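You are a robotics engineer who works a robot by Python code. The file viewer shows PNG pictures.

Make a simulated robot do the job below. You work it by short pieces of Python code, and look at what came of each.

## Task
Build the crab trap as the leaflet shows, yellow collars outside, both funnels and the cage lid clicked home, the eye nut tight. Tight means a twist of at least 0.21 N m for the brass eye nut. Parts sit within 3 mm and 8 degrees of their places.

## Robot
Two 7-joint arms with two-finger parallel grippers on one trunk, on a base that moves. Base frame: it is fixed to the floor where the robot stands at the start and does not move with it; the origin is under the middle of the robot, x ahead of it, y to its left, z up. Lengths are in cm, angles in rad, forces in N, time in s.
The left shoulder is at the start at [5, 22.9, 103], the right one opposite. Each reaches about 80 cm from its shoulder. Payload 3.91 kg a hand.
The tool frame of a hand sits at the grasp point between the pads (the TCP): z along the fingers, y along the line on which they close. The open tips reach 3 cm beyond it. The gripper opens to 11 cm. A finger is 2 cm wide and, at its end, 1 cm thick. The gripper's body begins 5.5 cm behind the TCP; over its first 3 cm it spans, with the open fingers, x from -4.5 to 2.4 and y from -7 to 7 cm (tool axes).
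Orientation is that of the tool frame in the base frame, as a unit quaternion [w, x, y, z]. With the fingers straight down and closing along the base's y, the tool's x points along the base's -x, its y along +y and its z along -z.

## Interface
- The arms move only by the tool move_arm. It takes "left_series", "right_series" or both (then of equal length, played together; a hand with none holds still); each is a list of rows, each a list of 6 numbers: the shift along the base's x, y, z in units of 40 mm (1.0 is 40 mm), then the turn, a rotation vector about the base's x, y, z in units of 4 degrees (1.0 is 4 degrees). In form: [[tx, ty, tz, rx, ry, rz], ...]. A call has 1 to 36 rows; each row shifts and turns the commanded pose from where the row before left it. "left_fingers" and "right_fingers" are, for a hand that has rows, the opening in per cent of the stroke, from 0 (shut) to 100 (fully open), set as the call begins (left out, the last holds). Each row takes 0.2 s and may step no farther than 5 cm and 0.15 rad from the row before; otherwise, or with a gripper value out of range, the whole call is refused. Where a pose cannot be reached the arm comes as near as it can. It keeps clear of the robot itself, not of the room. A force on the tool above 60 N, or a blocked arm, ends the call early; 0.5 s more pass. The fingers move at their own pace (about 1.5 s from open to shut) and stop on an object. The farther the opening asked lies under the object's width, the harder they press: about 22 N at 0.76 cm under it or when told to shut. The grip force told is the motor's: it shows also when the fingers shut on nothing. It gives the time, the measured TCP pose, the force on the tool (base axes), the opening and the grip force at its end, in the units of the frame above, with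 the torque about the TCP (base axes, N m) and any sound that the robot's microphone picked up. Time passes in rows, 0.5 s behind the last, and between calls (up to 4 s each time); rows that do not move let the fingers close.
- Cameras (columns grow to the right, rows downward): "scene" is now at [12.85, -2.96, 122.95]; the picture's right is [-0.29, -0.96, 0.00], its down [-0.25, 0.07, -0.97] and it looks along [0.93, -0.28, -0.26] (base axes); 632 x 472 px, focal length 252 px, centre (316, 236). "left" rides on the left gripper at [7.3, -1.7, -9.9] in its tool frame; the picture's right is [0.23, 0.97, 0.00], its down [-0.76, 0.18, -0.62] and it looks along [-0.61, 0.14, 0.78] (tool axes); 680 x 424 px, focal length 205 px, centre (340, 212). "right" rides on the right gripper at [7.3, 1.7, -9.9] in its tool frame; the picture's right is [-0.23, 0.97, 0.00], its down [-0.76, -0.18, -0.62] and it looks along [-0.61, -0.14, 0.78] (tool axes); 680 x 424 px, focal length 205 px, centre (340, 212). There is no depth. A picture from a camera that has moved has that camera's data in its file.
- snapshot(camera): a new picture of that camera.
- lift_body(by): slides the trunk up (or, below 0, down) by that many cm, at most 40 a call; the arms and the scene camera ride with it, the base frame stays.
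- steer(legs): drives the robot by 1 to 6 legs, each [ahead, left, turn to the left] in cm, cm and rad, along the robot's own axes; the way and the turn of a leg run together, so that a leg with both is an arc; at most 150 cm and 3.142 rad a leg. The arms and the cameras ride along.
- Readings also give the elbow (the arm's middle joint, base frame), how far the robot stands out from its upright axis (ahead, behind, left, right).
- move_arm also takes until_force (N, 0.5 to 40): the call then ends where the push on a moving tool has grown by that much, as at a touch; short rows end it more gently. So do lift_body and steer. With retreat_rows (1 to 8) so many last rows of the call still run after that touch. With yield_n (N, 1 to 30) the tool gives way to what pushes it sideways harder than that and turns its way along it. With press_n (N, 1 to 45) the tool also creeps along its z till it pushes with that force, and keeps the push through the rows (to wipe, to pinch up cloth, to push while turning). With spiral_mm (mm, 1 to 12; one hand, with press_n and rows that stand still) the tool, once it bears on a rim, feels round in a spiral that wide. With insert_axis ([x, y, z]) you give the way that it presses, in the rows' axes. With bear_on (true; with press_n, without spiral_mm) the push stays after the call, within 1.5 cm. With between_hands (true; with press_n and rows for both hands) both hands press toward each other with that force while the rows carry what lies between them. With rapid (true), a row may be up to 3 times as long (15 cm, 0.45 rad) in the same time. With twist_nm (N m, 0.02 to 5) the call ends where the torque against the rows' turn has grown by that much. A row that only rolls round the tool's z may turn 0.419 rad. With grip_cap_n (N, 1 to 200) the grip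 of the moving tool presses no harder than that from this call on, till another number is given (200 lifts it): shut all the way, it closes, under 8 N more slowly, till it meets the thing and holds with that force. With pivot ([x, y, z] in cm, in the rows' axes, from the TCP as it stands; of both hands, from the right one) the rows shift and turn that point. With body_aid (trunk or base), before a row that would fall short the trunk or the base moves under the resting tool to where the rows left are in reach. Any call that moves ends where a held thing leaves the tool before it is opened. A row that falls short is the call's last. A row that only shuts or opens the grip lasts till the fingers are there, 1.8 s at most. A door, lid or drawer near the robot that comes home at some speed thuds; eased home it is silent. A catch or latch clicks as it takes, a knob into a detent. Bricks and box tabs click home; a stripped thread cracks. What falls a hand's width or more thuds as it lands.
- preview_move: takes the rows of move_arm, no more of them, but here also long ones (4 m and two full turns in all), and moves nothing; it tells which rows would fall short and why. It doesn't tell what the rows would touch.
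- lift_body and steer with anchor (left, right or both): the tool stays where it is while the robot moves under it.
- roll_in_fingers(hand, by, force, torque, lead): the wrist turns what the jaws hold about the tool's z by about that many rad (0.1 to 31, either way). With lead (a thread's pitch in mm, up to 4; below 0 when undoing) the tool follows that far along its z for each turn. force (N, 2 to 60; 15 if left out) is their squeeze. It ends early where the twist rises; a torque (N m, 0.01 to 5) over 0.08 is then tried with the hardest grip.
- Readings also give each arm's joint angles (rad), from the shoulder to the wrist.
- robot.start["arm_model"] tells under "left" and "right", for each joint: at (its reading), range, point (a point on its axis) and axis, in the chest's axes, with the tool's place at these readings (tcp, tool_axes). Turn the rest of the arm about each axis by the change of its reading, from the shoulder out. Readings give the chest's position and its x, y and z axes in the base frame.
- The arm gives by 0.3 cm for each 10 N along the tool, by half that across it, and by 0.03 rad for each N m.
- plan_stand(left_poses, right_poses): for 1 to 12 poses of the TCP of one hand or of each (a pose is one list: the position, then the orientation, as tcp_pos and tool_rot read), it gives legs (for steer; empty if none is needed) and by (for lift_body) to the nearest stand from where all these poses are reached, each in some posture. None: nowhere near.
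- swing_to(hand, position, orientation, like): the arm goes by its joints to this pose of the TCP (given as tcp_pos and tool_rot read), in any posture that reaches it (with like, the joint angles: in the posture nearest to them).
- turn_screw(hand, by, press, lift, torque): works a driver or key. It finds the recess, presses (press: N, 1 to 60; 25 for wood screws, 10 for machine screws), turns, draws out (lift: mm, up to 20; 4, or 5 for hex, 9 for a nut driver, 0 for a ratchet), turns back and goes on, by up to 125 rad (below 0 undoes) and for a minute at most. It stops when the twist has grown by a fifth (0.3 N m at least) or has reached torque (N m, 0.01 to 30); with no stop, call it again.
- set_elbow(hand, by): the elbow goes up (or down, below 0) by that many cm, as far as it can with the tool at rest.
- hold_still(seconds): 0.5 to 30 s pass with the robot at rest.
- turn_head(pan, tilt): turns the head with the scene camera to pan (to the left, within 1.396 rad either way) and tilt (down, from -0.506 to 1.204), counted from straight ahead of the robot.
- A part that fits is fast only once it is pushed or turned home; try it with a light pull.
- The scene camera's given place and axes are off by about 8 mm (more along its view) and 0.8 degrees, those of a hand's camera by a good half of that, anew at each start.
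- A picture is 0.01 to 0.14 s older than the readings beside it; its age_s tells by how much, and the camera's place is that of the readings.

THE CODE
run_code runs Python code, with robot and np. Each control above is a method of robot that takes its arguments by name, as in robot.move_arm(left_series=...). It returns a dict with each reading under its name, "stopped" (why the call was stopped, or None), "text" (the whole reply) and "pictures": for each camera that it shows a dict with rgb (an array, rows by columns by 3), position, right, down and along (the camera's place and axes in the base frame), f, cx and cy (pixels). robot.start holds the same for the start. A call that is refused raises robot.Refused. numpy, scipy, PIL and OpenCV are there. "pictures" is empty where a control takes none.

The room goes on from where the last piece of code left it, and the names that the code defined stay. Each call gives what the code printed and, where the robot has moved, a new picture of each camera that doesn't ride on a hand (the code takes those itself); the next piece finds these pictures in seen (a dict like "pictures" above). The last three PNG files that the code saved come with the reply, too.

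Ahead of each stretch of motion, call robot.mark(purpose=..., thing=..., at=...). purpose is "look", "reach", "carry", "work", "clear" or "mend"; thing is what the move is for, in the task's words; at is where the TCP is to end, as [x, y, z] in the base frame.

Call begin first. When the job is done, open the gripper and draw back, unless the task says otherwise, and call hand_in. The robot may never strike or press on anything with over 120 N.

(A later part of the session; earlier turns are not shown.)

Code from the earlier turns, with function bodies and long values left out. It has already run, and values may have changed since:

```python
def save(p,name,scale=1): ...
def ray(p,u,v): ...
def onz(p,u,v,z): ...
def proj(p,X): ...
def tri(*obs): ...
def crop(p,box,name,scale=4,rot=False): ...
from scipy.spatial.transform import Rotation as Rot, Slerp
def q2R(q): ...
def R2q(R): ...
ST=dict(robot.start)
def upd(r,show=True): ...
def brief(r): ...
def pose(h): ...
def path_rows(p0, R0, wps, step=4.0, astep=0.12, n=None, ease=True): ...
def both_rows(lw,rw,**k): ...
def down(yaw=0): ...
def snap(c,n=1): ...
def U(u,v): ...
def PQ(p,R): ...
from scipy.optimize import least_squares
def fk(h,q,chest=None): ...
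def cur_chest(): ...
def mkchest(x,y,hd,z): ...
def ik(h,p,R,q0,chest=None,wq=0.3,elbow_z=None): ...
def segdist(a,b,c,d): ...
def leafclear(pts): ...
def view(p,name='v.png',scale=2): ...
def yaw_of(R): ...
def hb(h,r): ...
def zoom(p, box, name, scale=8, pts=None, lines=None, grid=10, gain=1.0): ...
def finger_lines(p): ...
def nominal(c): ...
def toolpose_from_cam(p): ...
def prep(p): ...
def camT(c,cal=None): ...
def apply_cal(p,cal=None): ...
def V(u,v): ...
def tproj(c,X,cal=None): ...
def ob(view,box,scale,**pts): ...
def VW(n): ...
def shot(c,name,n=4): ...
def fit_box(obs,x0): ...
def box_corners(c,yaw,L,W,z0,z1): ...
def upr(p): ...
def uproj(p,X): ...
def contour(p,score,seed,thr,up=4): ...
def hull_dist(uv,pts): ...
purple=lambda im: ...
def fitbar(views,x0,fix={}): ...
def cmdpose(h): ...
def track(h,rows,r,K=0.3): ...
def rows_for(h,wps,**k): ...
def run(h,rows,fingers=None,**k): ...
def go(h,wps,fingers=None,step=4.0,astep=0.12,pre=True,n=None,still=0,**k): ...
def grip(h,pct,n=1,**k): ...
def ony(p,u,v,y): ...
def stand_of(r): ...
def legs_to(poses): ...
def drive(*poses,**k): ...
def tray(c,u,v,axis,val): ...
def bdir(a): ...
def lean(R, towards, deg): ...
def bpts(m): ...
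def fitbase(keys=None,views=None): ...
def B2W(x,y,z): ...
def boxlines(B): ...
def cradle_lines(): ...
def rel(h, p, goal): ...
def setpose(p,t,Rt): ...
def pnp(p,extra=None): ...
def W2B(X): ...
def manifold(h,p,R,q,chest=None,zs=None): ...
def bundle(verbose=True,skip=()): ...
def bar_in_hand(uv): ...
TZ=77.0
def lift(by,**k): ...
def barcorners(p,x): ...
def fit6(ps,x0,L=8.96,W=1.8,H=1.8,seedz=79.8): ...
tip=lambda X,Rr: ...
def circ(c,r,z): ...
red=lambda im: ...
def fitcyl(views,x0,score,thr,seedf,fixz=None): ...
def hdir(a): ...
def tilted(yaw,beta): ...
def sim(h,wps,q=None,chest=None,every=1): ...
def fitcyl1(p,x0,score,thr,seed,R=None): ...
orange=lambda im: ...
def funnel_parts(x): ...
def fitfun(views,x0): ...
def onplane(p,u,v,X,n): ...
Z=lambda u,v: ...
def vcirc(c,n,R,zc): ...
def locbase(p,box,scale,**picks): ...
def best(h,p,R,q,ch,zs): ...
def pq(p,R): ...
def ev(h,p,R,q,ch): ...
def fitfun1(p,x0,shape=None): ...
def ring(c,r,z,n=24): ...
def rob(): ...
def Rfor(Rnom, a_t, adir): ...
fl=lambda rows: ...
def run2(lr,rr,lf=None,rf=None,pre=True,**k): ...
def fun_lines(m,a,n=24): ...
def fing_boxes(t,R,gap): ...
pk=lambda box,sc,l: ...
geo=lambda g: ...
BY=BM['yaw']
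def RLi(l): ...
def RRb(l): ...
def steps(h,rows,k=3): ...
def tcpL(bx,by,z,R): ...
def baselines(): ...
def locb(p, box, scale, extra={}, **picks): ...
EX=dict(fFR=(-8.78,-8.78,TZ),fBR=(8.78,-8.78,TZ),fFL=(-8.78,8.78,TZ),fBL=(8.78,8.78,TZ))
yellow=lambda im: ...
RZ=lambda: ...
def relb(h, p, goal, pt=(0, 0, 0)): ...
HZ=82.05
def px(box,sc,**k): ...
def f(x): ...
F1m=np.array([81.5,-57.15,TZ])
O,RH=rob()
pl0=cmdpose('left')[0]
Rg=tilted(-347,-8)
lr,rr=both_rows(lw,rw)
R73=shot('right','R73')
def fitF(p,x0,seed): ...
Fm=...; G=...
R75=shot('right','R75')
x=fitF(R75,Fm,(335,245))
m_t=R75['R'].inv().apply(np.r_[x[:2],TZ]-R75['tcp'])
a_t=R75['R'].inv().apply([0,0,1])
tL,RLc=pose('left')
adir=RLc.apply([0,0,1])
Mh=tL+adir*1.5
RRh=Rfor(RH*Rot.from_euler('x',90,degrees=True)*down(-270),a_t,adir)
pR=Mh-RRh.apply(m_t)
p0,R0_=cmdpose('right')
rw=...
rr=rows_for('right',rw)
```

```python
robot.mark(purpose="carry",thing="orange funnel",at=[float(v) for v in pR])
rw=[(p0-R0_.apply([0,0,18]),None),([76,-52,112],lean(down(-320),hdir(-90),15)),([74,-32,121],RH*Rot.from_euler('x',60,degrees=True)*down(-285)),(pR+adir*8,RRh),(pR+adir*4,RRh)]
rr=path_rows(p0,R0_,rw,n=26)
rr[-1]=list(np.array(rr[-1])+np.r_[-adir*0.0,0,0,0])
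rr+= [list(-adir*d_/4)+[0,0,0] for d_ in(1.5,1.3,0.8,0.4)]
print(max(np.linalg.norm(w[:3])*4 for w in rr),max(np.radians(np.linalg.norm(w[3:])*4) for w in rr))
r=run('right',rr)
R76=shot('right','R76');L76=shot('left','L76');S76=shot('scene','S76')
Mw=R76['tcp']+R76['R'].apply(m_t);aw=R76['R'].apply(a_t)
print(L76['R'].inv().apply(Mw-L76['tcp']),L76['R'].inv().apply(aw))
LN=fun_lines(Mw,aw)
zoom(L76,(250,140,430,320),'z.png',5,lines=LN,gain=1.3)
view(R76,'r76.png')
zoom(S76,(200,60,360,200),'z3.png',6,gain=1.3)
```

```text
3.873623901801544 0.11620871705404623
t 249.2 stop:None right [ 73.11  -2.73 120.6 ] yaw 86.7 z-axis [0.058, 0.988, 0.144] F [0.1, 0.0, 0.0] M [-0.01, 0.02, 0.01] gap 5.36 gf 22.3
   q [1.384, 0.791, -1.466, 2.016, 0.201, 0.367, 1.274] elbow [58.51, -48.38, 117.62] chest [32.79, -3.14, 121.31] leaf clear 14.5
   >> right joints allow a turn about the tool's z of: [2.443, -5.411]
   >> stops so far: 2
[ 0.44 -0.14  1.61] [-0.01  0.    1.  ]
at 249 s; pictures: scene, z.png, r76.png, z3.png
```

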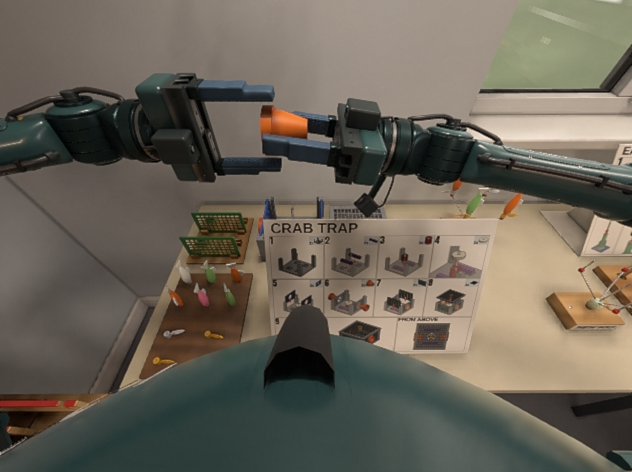

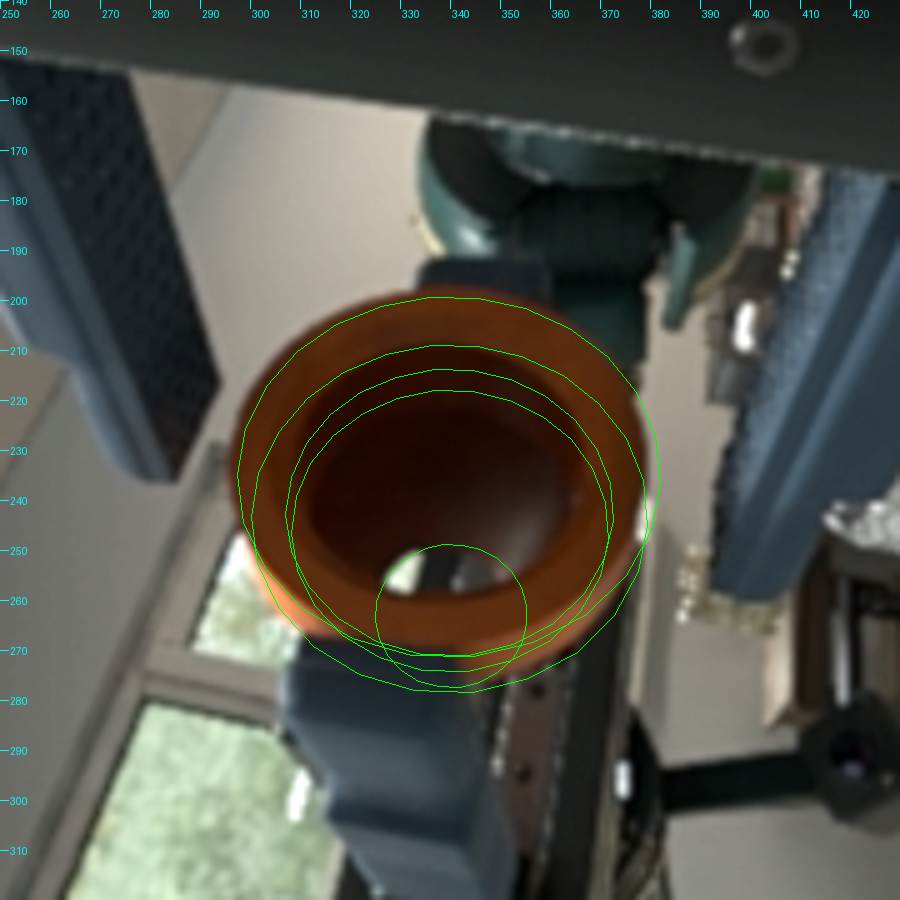

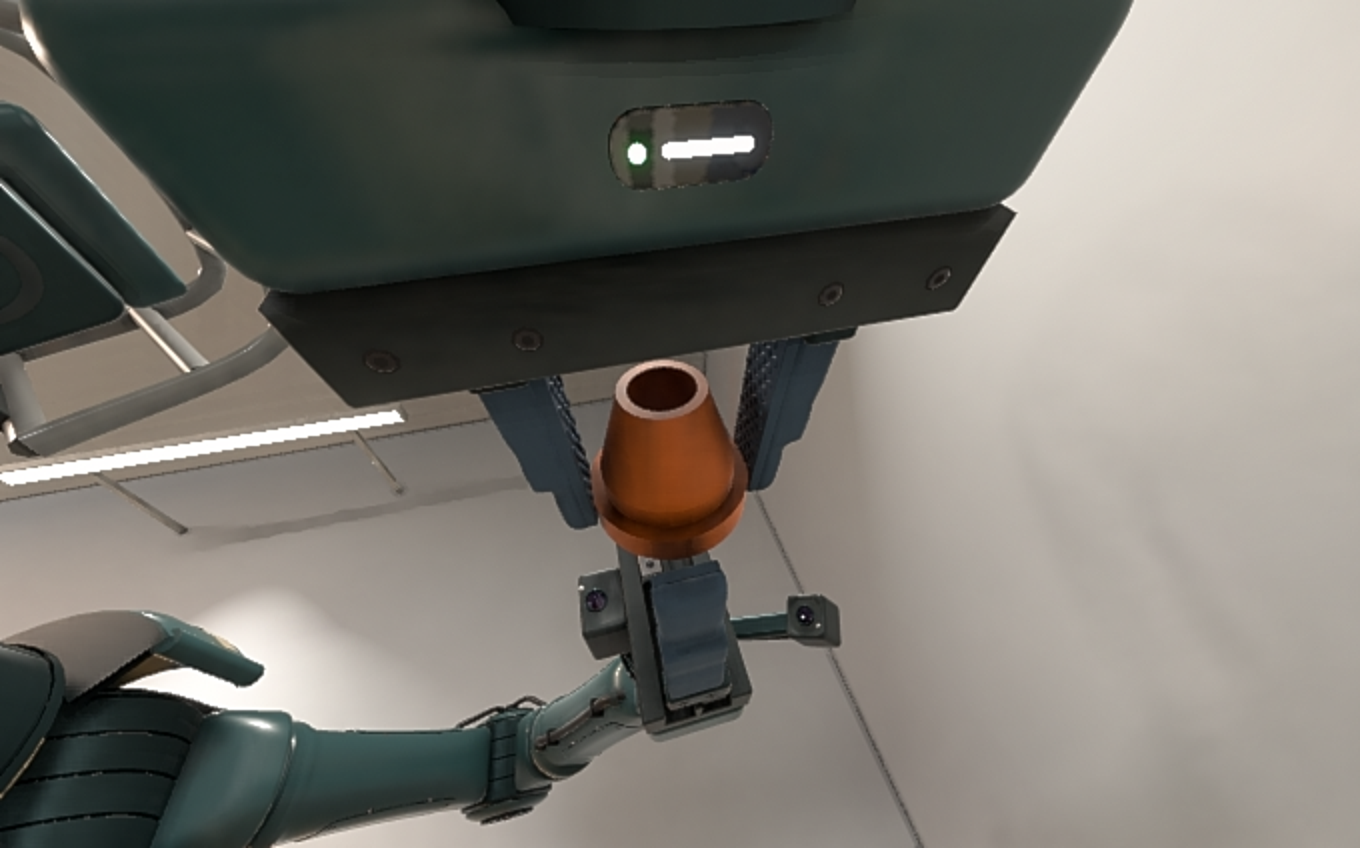

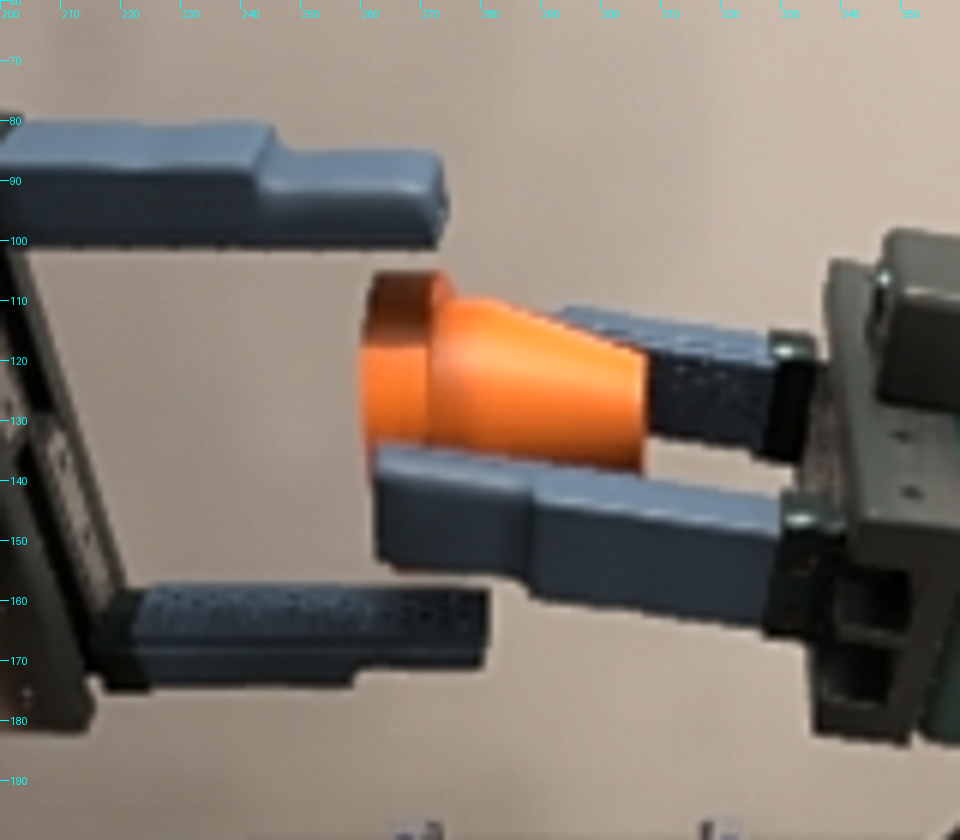

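```python
robot.mark(purpose="reach",thing="orange funnel",at=[float(v) for v in pose('left')[0]])
r=grip('left',0);print(r['right_ft_force'])
R77=shot('right','R77')
Mw=R77['tcp']+R77['R'].apply(m_t);aw=R77['R'].apply(a_t)
zt=np.array([0,0,-1.]);zt=zt-aw*(zt@aw);zt/=np.linalg.norm(zt)
RRv=Rot.from_matrix(np.c_[aw,np.cross(zt,aw),zt]);mR=np.array([0.2,0,1.5])
p0,R0_=cmdpose('right');off=p0-R77['tcp']
sl=Slerp([0,1],Rot.concatenate([R0_,RRv]))
rw=[(Mw+off-sl(u).apply(m_t+(mR-m_t)*u),sl(u)) for u in(0.25,0.5,0.75,1.0)]
rr=rows_for('right',rw);print(len(rr));sim('right',steps('right',rr,3))
t=robot.preview_move(right_series=fl(rr))['text'];print(t)
if 5.2<r['left_finger_gap']<5.8 and 'every row' in t:
    robot.mark(purpose="reach",thing="orange funnel",at=[float(v) for v in rw[-1][0]])
    r=run('right',[[0]*6]*2+rr,70)
    R78=shot('right','R78');L78=shot('left','L78')
    print(R78['R'].inv().apply(Mw-R78['tcp']),R78['R'].inv().apply(aw))
    zoom(R78,(250,160,430,340),'z.png',5,lines=fun_lines(Mw,aw),gain=1.2)
    view(L78,'l78.png')
```

```text
t 250.5 stop:None left [ 73.18   1.87 120.96] yaw 70.0 z-axis [-0.055, -0.998, 0.001] F [0.4, -0.1, 0.0] M [0.03, -0.01, -0.02] gap 5.32 gf 22.0
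   q [1.676, 1.094, -1.709, 2.053, 0.108, 0.618, -0.11] elbow [56.83, 45.46, 122.97] chest [32.79, -3.15, 121.31] leaf clear 20.7
   >> left joints allow a turn about the tool's z of: [3.84, -3.665]
   >> stops so far: 2
[0.0, 0.5, -0.1]
16
  sim [ 73.1  -2.4 121.3] err 0.00 0.0 [ 1.83  0.77 -1.8   2.02  0.12  0.35  1.56] elbow [ 58.18 -47.75 127.  ] wrist [ 71.92 -21.21 123.67] clear 19.5
  sim [ 73.2  -1.8 122.1] err 0.00 0.0 [ 2.3   0.58 -2.13  1.94  0.04  0.46  1.89] elbow [ 56.26 -43.03 138.4 ] wrist [ 72.14 -18.65 130.8 ] clear 24.7
  sim [ 73.2  -1.  122.5] err 0.00 0.0 [ 2.55  0.32 -2.28  1.8  -0.03  0.68  2.13] elbow [ 53.68 -35.63 145.4 ] wrist [ 72.37 -13.84 136.48] clear 28.8
  sim [ 73.2  -0.2 122.6] err 0.00 0.0 [ 2.66  0.06 -2.35  1.62 -0.09  0.96  2.29] elbow [ 51.93 -27.66 148.2 ] wrist [ 72.7   -7.46 140.15] clear 31.5
  sim [ 73.3   0.4 122.3] err 0.00 0.0 [ 2.69 -0.18 -2.39  1.41 -0.16  1.24  2.37] elbow [ 51.42 -20.41 147.88] wrist [ 73.16  -0.72 141.27] clear 32.2
  sim [ 73.3   0.5 122.3] err 0.00 0.0 [ 2.69 -0.21 -2.39  1.38 -0.17  1.29  2.38] elbow [ 51.4  -19.32 147.62] wrist [ 73.22   0.38 141.3 ] clear 32.2
every row is in reach
t 255.0 stop:None right [ 73.22   0.65 122.38] yaw 86.4 z-axis [0.002, 0.004, -1.0] F [-0.1, 0.4, -0.2] M [-0.01, 0.02, -0.01] gap 7.65 gf 0.1
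   q [2.597, -0.127, -2.255, 1.381, -0.347, 1.319, 2.512] elbow [53.78, -21.58, 146.79] chest [32.82, -3.16, 121.36] leaf clear 32.2
   >> right joints allow a turn about the tool's z of: [0.698, -5.934]
   >> stops so far: 2
[ 0.33 -0.26  1.6 ] [ 1. -0.  0.]
at 255 s; pictures: scene, z.png, l78.png
```

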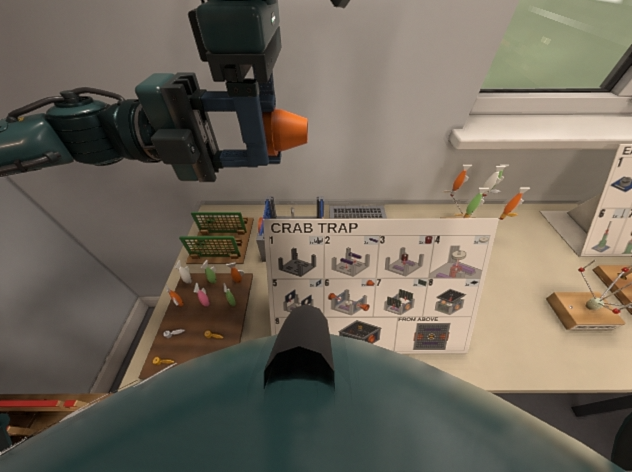

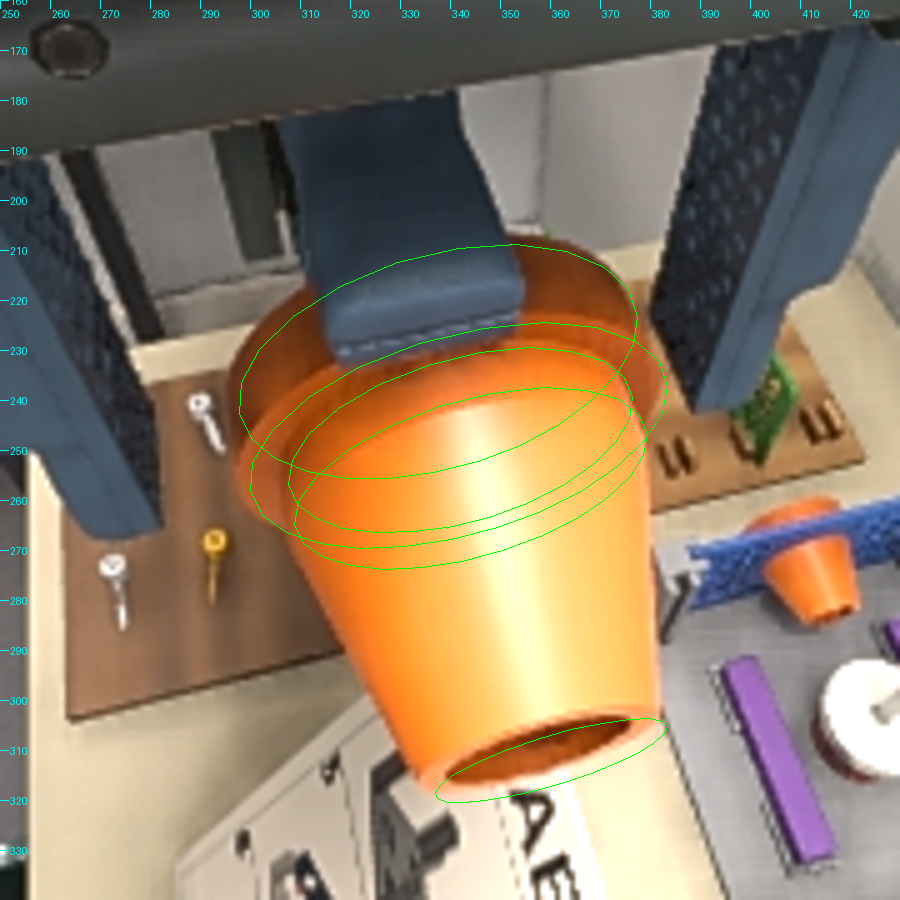

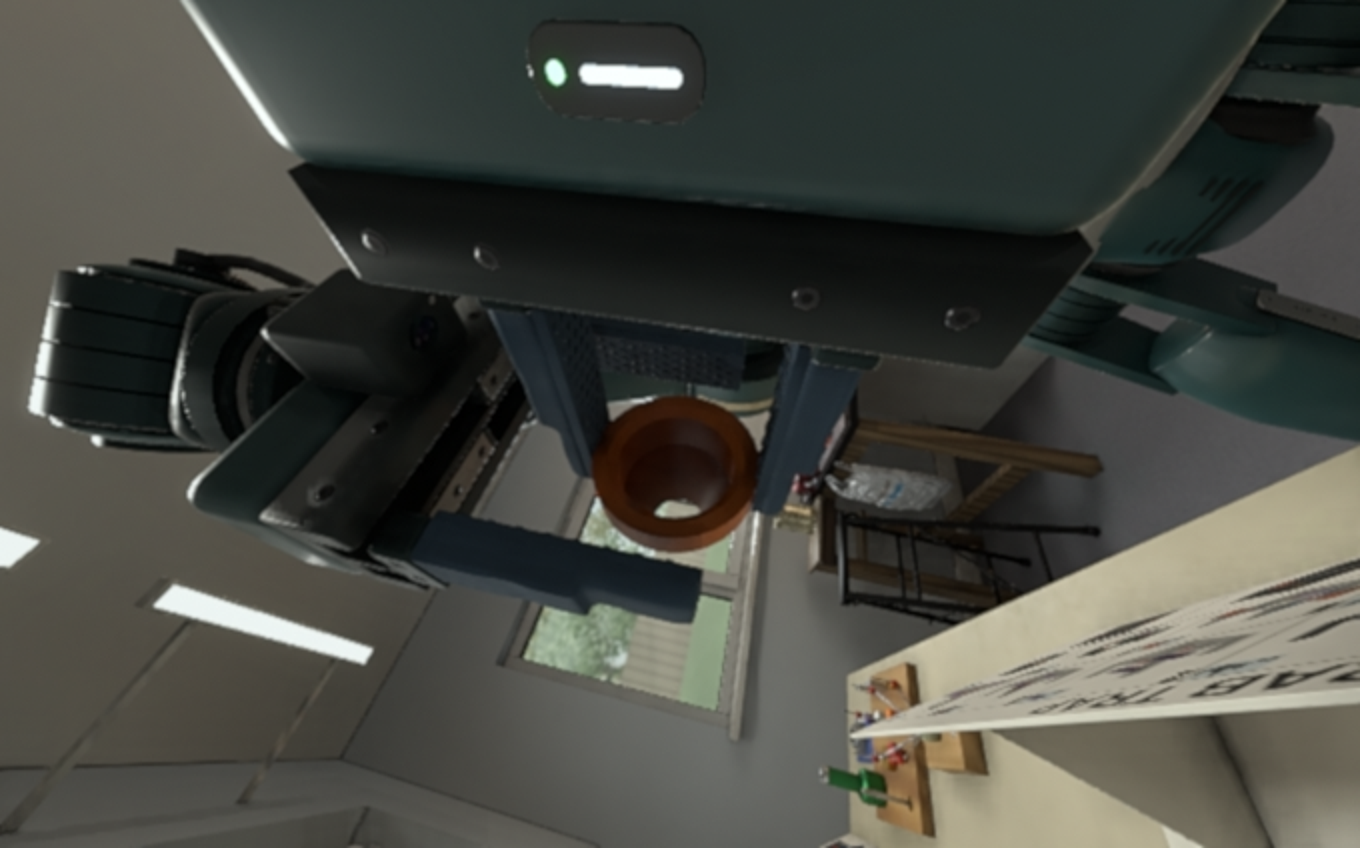

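```python
robot.mark(purpose="reach",thing="orange funnel",at=[float(v) for v in pose('right')[0]])
r=run('right',[list(R78['R'].apply([0,-0.12,0])/4)+[0,0,0]]+[[0]*6]*4,0);print(r['left_ft_force'])
if 5.2<r['right_finger_gap']<5.8:
    p0=cmdpose('left')[0]
    robot.mark(purpose="clear",thing="orange funnel",at=[float(v) for v in p0-adir*9])
    r=run('left',[[0]*6]*2+rows_for('left',[(p0-adir*9,None)],step=3),66)
    R79=shot('right','R79')
    def fun_t(m,a): return [[R79['tcp']+R79['R'].apply(q) for q in L_] for L_ in fun_lines(np.array(m),np.array(a))]
    zoom(R79,(270,180,410,340),'z.png',6,lines=fun_t([0.2,0,1.55],[1,0,0]),gain=1.0)
qR=np.array(ST['right_joint angles']);qL=np.array(ST['left_joint angles'])
qR1=np.array([1.5,0.1,-2.0,0.8,-1.4,1.0,-0.7]);qL1=np.array([1.5,0.25,-2.15,0.8,-1.25,0.97,2.1])
for st in [(32.6,-3.4,-3.4,121.4),(32.6,-3.4,5,121.4),(32.5,-3.4,8,121.4),(32.5,-6,10,121.4),(32.5,0,8,121.4)]:
    ch=mkchest(*st);o=[]
    for l in (0,6):
        RR=lean(down(BY-90),bdir(180),l);pR=B2W(0,-9.6,82.05)-RR.apply(mR);o.append('R%d '%l+ev('right',pR,RR,qR1,ch))
    for l in (12,20):
        RL=lean(down(BY+270),bdir(180),l);pL=B2W(0.2,9.3,84)-RL.apply([0,0,3]);o.append('L%d '%l+ev('left',pL,RL,qL1,ch))
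    print(st,' | '.join(o))
```

```text
t 256.1 stop:None right [ 73.31   0.54 122.38] yaw 86.7 z-axis [0.002, 0.004, -1.0] F [0.1, 0.5, -0.5] M [0.0, 0.01, -0.01] gap 5.36 gf 21.8
   q [2.594, -0.127, -2.255, 1.375, -0.349, 1.321, 2.503] elbow [53.96, -21.97, 147.04] chest [32.83, -3.17, 121.36] leaf clear 32.3
   >> right joints allow a turn about the tool's z of: [0.698, -5.934]
   >> stops so far: 2
[0.2, -0.5, -0.4]
t 258.1 stop:None left [ 73.51  10.97 121.07] yaw 61.9 z-axis [-0.054, -0.999, 0.001] F [-0.1, -0.8, 0.6] M [0.0, 0.0, -0.01] gap 7.24 gf 0.0
   q [1.681, 1.304, -1.705, 1.974, 0.044, 0.901, -0.051] elbow [51.11, 48.02, 122.19] chest [32.83, -3.17, 121.36] leaf clear 26.8
   >> left joints allow a turn about the tool's z of: [3.142, -3.316]
   >> stops so far: 2
(32.6, -3.4, -3.4, 121.4) R0 e1.16 el0.13 clr4.3 | R6 e0.04 el0.35 clr5.3 | L12 e0.00 el1.05 clr13.6 | L20 e0.00 el1.23 clr11.9
(32.6, -3.4, 5, 121.4) R0 e0.00 el0.60 clr8.5 | R6 e0.00 el0.82 clr8.4 | L12 e0.00 el0.77 clr12.6 | L20 e0.00 el1.00 clr11.4
(32.5, -3.4, 8, 121.4) R0 e0.00 el0.73 clr9.3 | R6 e0.00 el0.91 clr8.7 | L12 e0.00 el0.62 clr12.0 | L20 e0.00 el0.90 clr11.2
(32.5, -6, 10, 121.4) R0 e0.00 el0.74 clr9.5 | R6 e0.00 el0.91 clr9.0 | L12 e0.00 el0.57 clr11.3 | L20 e0.00 el0.86 clr10.9
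(32.5, 0, 8, 121.4) R0 e0.00 el0.82 clr9.3 | R6 e0.00 el0.98 clr8.7 | L12 e0.00 el0.52 clr11.8 | L20 e0.00 el0.83 clr11.3
at 258 s; pictures: scene, z.png
```

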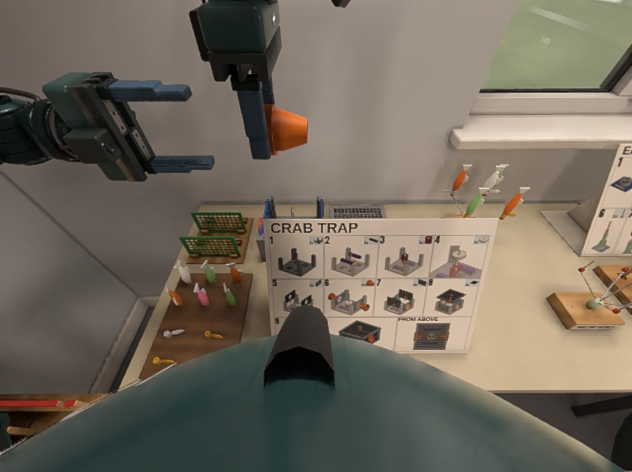

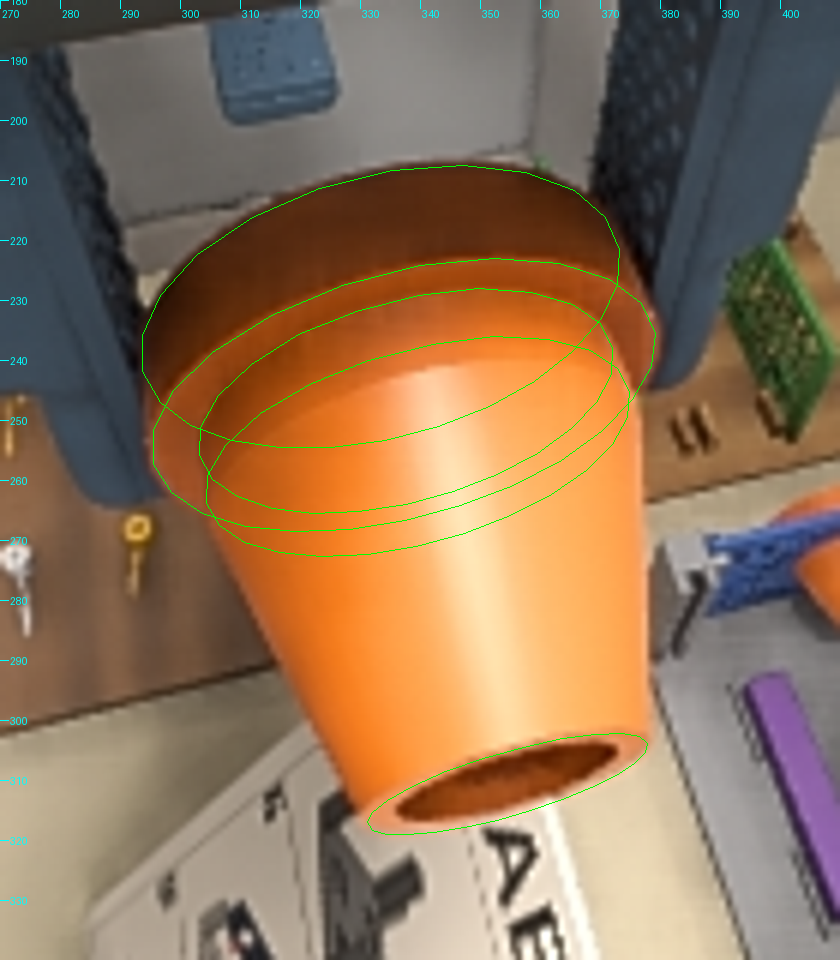

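```python
mR=np.array([0.2,0,1.52])
robot.mark(purpose="carry",thing="orange funnel",at=[94,-14,92])
r=drive((32.5,-3.4,7))
RR=lean(down(BY-90),bdir(180),3);RL=lean(down(BY+270),bdir(180),14)
rw=[([79,-9,117],down(-225)),([87,-15,108],down(-150)),(B2W(0,-14.3,95)-RR.apply(mR),RR),(B2W(0,-14.2,90)-RR.apply(mR),RR)]
O,RH=rob()
lw=[([80,20,114],RH*Rot.from_euler('x',-45,degrees=True)*down(205)),([88,14,103],lean(down(255),bdir(180),10)),(B2W(-0.9,10.6,92),RL)]
lr,rr=both_rows(lw,rw,astep=0.13);print(len(lr))
sim('right',steps('right',rr,3));sim('left',steps('left',lr,3))
print(robot.preview_move(left_series=fl(lr),right_series=fl(rr))['text'])
```

```text
t 259.4 stopped: None
  left [70.31, 17.92, 121.02] [0.706, 0.706, 0.045, 0.045] F [-0.1, -0.2, -0.4] M [0.0, 0.0, 0.02] gap 7.24 gf 0.1
  right [71.81, 7.91, 122.3] [-0.002, 0.751, -0.661, -0.002] F [-0.5, 0.5, 0.4] M [0.02, -0.04, 0.02] gap 5.36 gf 21.8
  >> stops so far: 2
  robot [32.45, -2.85, 0.129] deg 7.4 chest [32.67, -3.13, 121.32] elbows [40.83, 50.6, 122.13] [56.55, -17.79, 146.62] out [49.9, 29.5, 58.6, 29.5]
26
  sim [ 75.    0.4 120. ] err 0.00 0.0 [ 2.55  0.09 -2.3   1.55 -0.51  1.27  2.17] elbow [ 59.   -24.04 146.3 ] wrist [ 75.01   0.34 139.  ] clear 29.7
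  sim [ 79.1  -9.1 116.9] err 0.00 0.0 [ 2.48  0.34 -2.36  1.65 -0.71  1.25  1.71] elbow [ 60.94 -31.7  143.86] wrist [ 79.1  -9.1 135.9] clear 26.8
  sim [ 81.4 -10.8 114.3] err 0.00 0.0 [ 2.38  0.4  -2.34  1.62 -0.82  1.25  1.32] elbow [ 62.96 -33.15 141.34] wrist [ 81.4 -10.8 133.3] clear 24.6
  sim [ 83.7 -12.5 111.7] err 0.00 0.0 [ 2.27  0.45 -2.31  1.57 -0.91  1.26  0.92] elbow [ 64.62 -34.29 138.76] wrist [ 83.7 -12.5 130.7] clear 22.8
  sim [ 86.1 -14.3 109.1] err 0.00 0.0 [ 2.17  0.49 -2.28  1.5  -0.99  1.26  0.49] elbow [ 65.99 -35.15 136.16] wrist [ 86.1 -14.3 128.1] clear 21.5
  sim [ 88.4 -14.9 105.4] err 0.00 0.0 [ 2.05  0.48 -2.26  1.42 -1.07  1.23  0.09] elbow [ 67.58 -34.79 133.32] wrist [ 88.18 -14.8  124.4 ] clear 19.6
  sim [ 90.9 -14.7 101. ] err 0.00 0.0 [ 1.92  0.44 -2.23  1.31 -1.13  1.18 -0.32] elbow [ 69.22 -33.49 130.03] wrist [ 90.29 -14.54 119.99] clear 18.2
  sim [ 93.3 -14.5  96.5] err 0.00 0.0 [ 1.79  0.4  -2.2   1.16 -1.18  1.13 -0.75] elbow [ 70.46 -31.97 126.41] wrist [ 92.31 -14.44 115.47] clear 17.9
  sim [ 93.3 -14.4  91.5] err 0.00 0.0 [ 1.69  0.37 -2.22  1.11 -1.21  1.06 -0.76] elbow [ 71.   -31.04 123.56] wrist [ 92.31 -14.34 110.47] clear 14.6
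  sim [ 72.7  18.4 119.3] err 0.00 0.0 [ 1.8   1.23 -1.79  1.9  -0.15  0.89  0.22] elbow [ 42.77  50.13 123.59] wrist [ 69.72  36.82 122.88] clear 33.5
  sim [ 75.7  19.1 117.1] err 0.00 0.0 [ 1.94  1.12 -1.91  1.79 -0.37  0.94  0.51] elbow [ 45.55  48.91 126.18] wrist [ 72.69  36.02 125.2 ] clear 33.4
  sim [ 78.8  19.7 114.9] err 0.00 0.0 [ 2.03  0.95 -2.03  1.64 -0.51  1.03  0.74] elbow [ 49.23  46.5  129.22] wrist [ 76.57  34.18 127.  ] clear 32.7
  sim [ 81.4  19.  112.1] err 0.00 0.0 [ 2.1   0.8  -2.16  1.6  -0.63  0.96  0.99] elbow [ 52.05  43.69 131.93] wrist [ 78.6   30.49 126.97] clear 30.1
  sim [ 83.6  17.3 109. ] err 0.00 0.0 [ 2.17  0.61 -2.32  1.59 -0.73  0.83  1.32] elbow [ 54.88  39.45 135.  ] wrist [ 79.75  25.27 125.82] clear 26.0
  sim [ 85.9  15.6 105.9] err 0.00 0.0 [ 2.18  0.36 -2.45  1.5  -0.78  0.79  1.64] elbow [ 58.28  33.03 136.94] wrist [ 81.9   19.63 124.03] clear 21.8
  sim [ 88.2  13.9 102.6] err 0.00 0.0 [ 2.11  0.11 -2.55  1.33 -0.78  0.85  1.9 ] elbow [ 61.47  26.1  135.9 ] wrist [ 84.85  14.11 121.3 ] clear 18.2
  sim [92.2 11.6 95.2] err 0.00 0.0 [ 1.88 -0.   -2.57  1.07 -0.8   0.78  2.02] elbow [ 64.63  22.87 129.14] wrist [ 87.98  11.88 113.72] clear 15.4
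  sim [94.  10.6 92. ] err 0.00 0.0 [ 1.76 -0.06 -2.57  0.91 -0.81  0.78  2.05] elbow [ 65.46  21.26 125.36] wrist [ 89.4   10.88 110.43] clear 15.3
every row is in reach
at 259 s; pictures: scene
```

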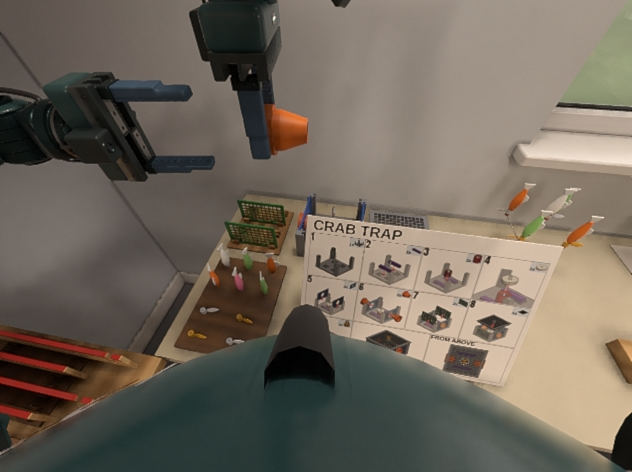

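```python
robot.mark(purpose="carry",thing="orange funnel",at=[float(v) for v in rw[-1][0]])
r=run2(lr,rr,lf=64)
L80=shot('left','L80');R80=shot('right','R80');view(L80,'l80.png')
zoom(R80,(200,250,520,424),'z.png',4.2,lines=baselines())
zoom(L80,(220,160,460,320),'z2.png',5.5,lines=baselines(),gain=1.4)
```

```text
t 265.0 stop:None left [93.91 10.66 91.88] yaw -93.5 z-axis [0.24, -0.017, -0.971] F [0.2, 0.5, -0.3] M [-0.03, -0.01, -0.02] gap 7.04 gf 0.1
   q [1.627, 0.08, -2.173, 0.916, -1.283, 0.941, 2.18] elbow [65.42, 25.03, 122.33] chest [32.68, -3.1, 121.44] leaf clear 15.4
   >> left joints allow a turn about the tool's z of: [5.061, -0.873]
   >> right joints allow a turn about the tool's z of: [3.84, -2.269]
   >> stops so far: 2
t 265.0 stop:None right [ 93.18 -14.52  91.52] yaw -93.6 z-axis [0.052, -0.003, -0.999] F [-0.4, -0.7, 0.2] M [0.02, 0.0, 0.01] gap 5.36 gf 22.0
   q [1.613, 0.41, -2.061, 1.107, -1.351, 1.134, -0.731] elbow [70.64, -32.24, 121.79] chest [32.68, -3.1, 121.44] leaf clear 13.9
   >> left joints allow a turn about the tool's z of: [5.061, -0.873]
   >> right joints allow a turn about the tool's z of: [3.84, -2.269]
   >> stops so far: 2
at 265 s; pictures: scene, l80.png, z.png, z2.png
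```

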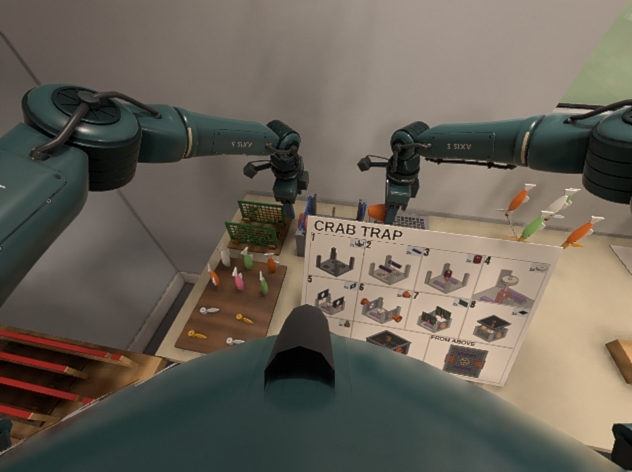

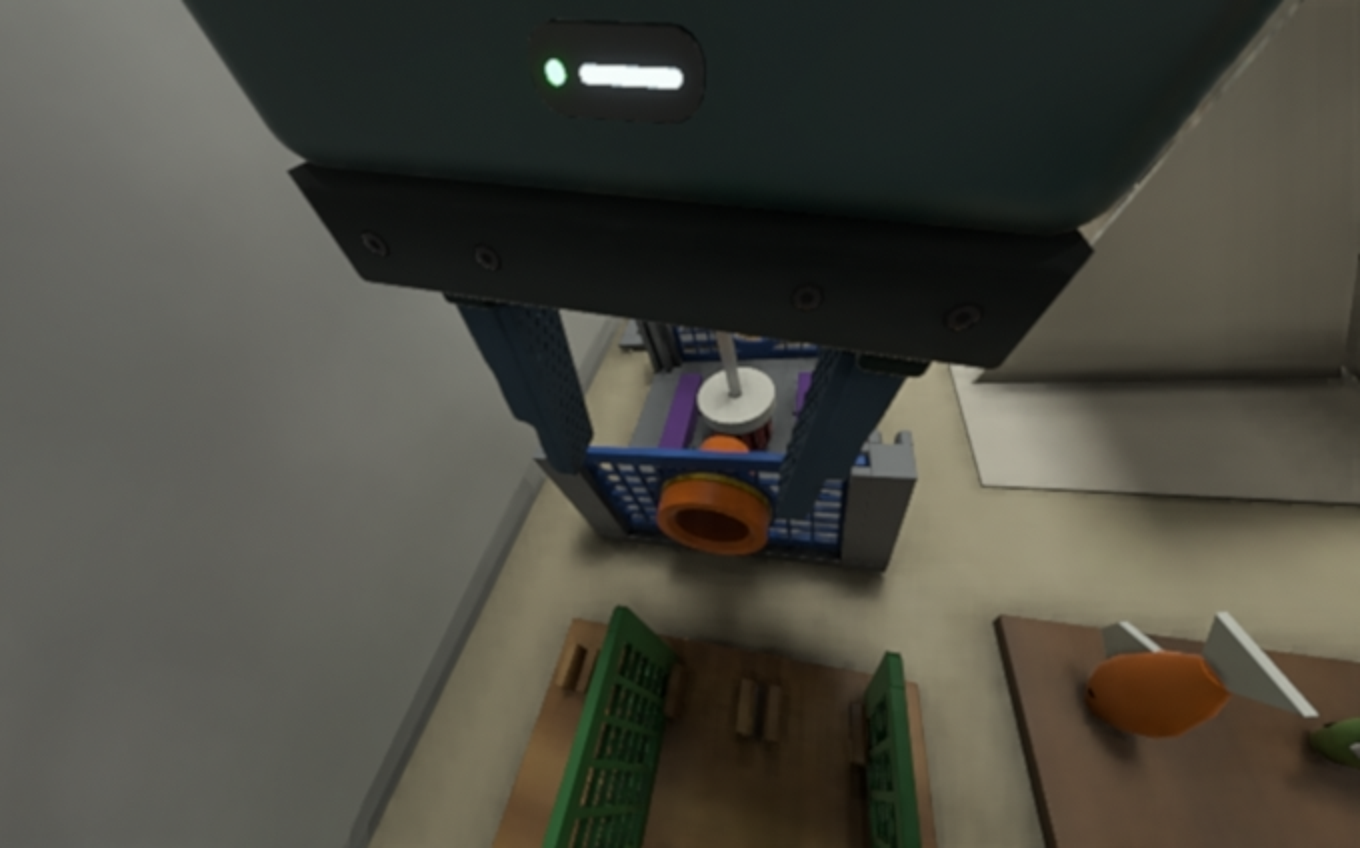

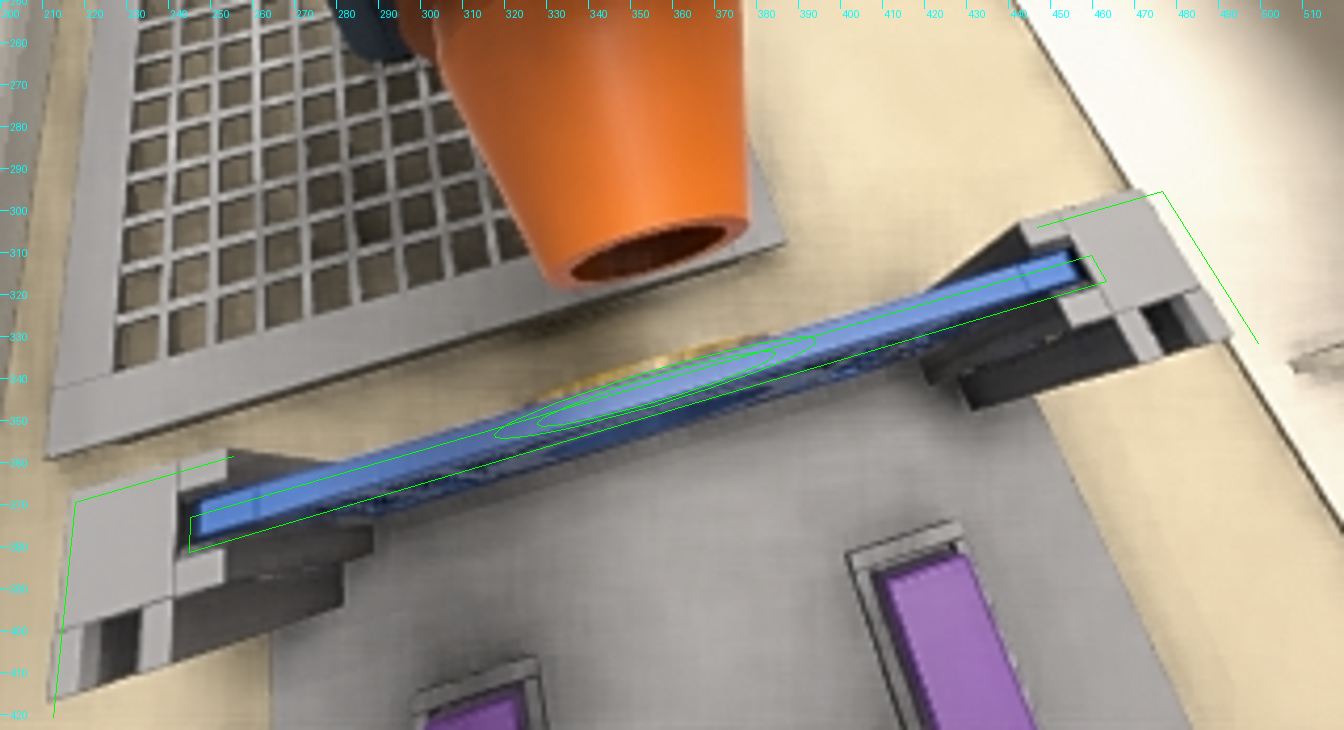

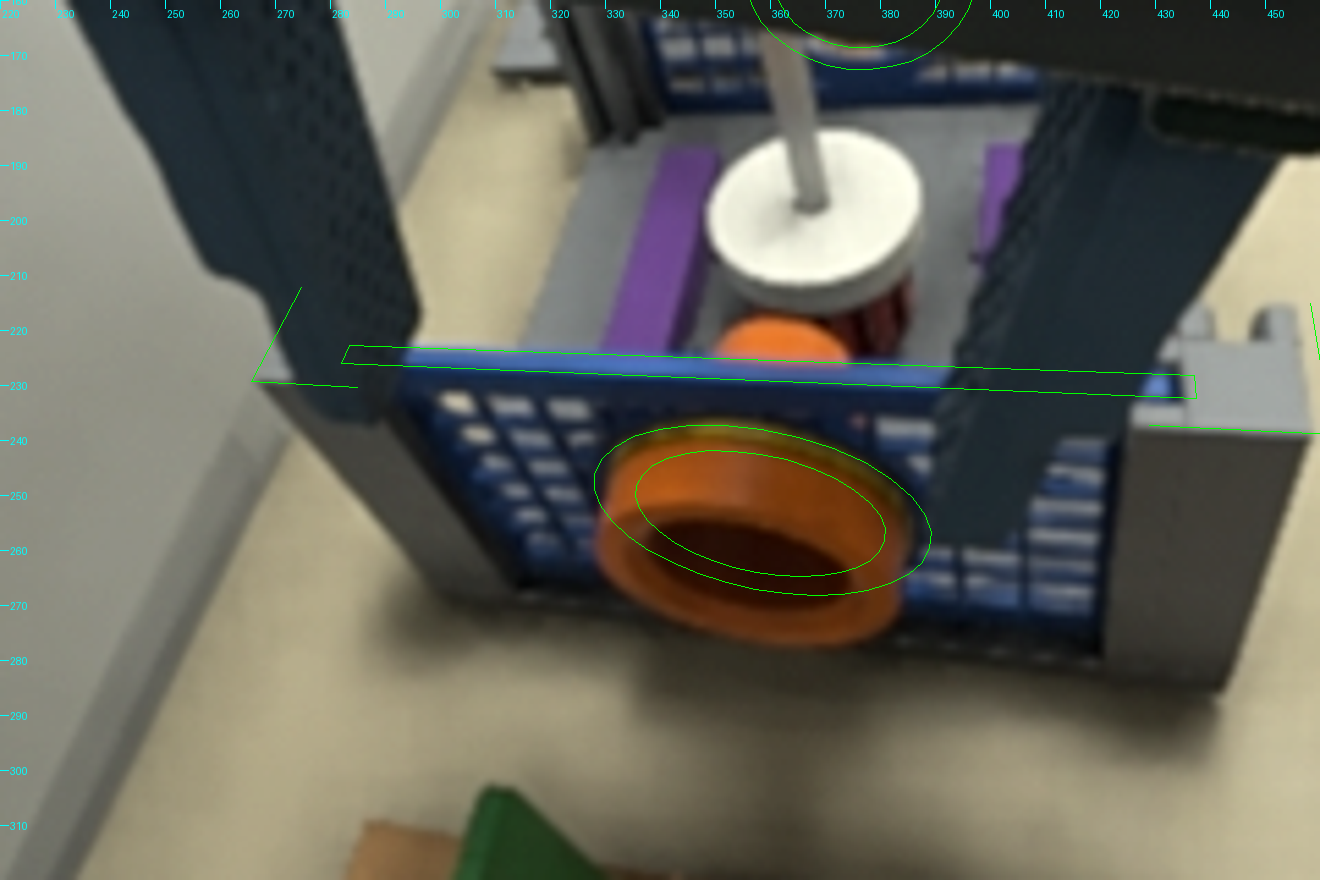

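```python
locb(R80,(200,250),4.2,pBRo=(67,494),pBRa=(47,703),pBRb=(229,449),pFRo=(1141,187),pFRa=(1230,338),pFRb=(1019,223),cFR1=(844,551),cFR2=(958,519),cBR1=(414,690),cBR2=(537,654))
locb(L80,(220,160),5.5,extra=EX,pBLo=(254,378),pFLo=(1311,434),fFL=(1222,694),fBL=(441,600),pFLa=(1296,306),pFLb=(1131,426))
pe=[W2B(onz(R80,*V(200+u/4.2,250+v/4.2),86.36)) for u,v in[(200,500),(199,538),(1064,250),(1079,280)]];print(pe)
hx=np.mean([p[0] for p in pe]);print('hole x',hx,'mouth',R80['tb']+R80['Rb'].apply(mR),'axis',R80['Rb'].apply([1,0,0]),'L x axis',L80['Rb'].apply([1,0,0]))
```

```text
tool in base [ -0.3  -14.3   91.52] shift [-0.21  0.12  0.13] turn [ 0.51 -0.07 -0.05] {'pBRo': [0.8, -0.2], 'pBRa': [0.4, -0.1], 'pBRb': [-0.8, -0.0], 'pFRo': [-0.1, 0.1], 'pFRa': [0.5, -0.4], 'pFRb': [-0.4, -0.1], 'cFR1': [0.7, 0.5], 'cFR2': [-0.3, -0.3], 'cBR1': [-0.5, 0.8], 'cBR2': [-0.7, -0.0]}
tool in base [-1.17 10.86 92.08] shift [-0.21  0.15  0.19] turn [0.01 0.1  0.31] {'pBLo': [-0.4, -0.1], 'pFLo': [0.1, 0.1], 'fFL': [0.5, 0.2], 'fBL': [0.3, -0.1], 'pFLa': [-0.7, -0.0], 'pFLb': [0.2, -0.2]}
[array([ 6.91, -8.24, 86.36]), array([ 6.91, -7.79, 86.36]), array([-7.06, -8.22, 86.36]), array([-7.04, -7.77, 86.36])]
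hole x -0.06965826958923205 mouth [ -0.22 -14.09  90.  ] axis [0.   1.   0.01] L x axis [-0.  1. -0.]
at 265 s; pictures: none, as the robot has not moved
```

```python
rw=[(relb('right',R80,(-0.05,-14.05,86),mR),None),(relb('right',R80,(-0.05,-13.9,82.7),mR),None),(relb('right',R80,(-0.05,-12.0,HZ+0.05),mR),None)]
lw=[(relb('left',L80,(-0.7,10.0,88.5)),None),(relb('left',L80,(-0.5,9.35,86.9)),None)]
lr,rr=both_rows(lw,rw,step=1.0)
robot.mark(purpose="carry",thing="orange funnel",at=[float(v) for v in rw[-1][0]])
r=run2(lr,rr,until_force=4)
L81=shot('left','L81');R81=shot('right','R81')
zoom(R81,(90,190,370,424),'z.png',4.5,gain=1.1)
zoom(R81,(330,170,610,400),'z1.png',4.5,gain=1.1)
zoom(L81,(220,160,500,310),'z2.png',4.8,gain=1.5)
```

```text
t 269.1 stop:None left [94.42  9.16 87.01] yaw -93.5 z-axis [0.24, -0.017, -0.971] F [-0.5, -0.5, -0.5] M [-0.01, -0.01, -0.01] gap 7.04 gf 0.0
   q [1.487, -0.014, -2.175, 0.73, -1.292, 0.904, 2.128] elbow [65.44, 21.87, 117.84] chest [32.69, -3.1, 121.44] leaf clear 12.2
   >> left joints allow a turn about the tool's z of: [5.061, -0.873]
   >> right joints allow a turn about the tool's z of: [3.84, -2.094]
   >> stops so far: 2
t 269.1 stop:None right [ 93.61 -12.33  83.59] yaw -93.5 z-axis [0.052, -0.003, -0.999] F [-1.2, 0.2, 0.2] M [-0.07, 0.02, 0.0] gap 5.36 gf 22.0
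   q [1.429, 0.278, -2.054, 0.883, -1.372, 1.047, -0.782] elbow [70.96, -28.04, 116.04] chest [32.69, -3.1, 121.44] leaf clear 8.2
   >> left joints allow a turn about the tool's z of: [5.061, -0.873]
   >> right joints allow a turn about the tool's z of: [3.84, -2.094]
   >> stops so far: 2
at 269 s; pictures: scene, z.png, z1.png, z2.png
```

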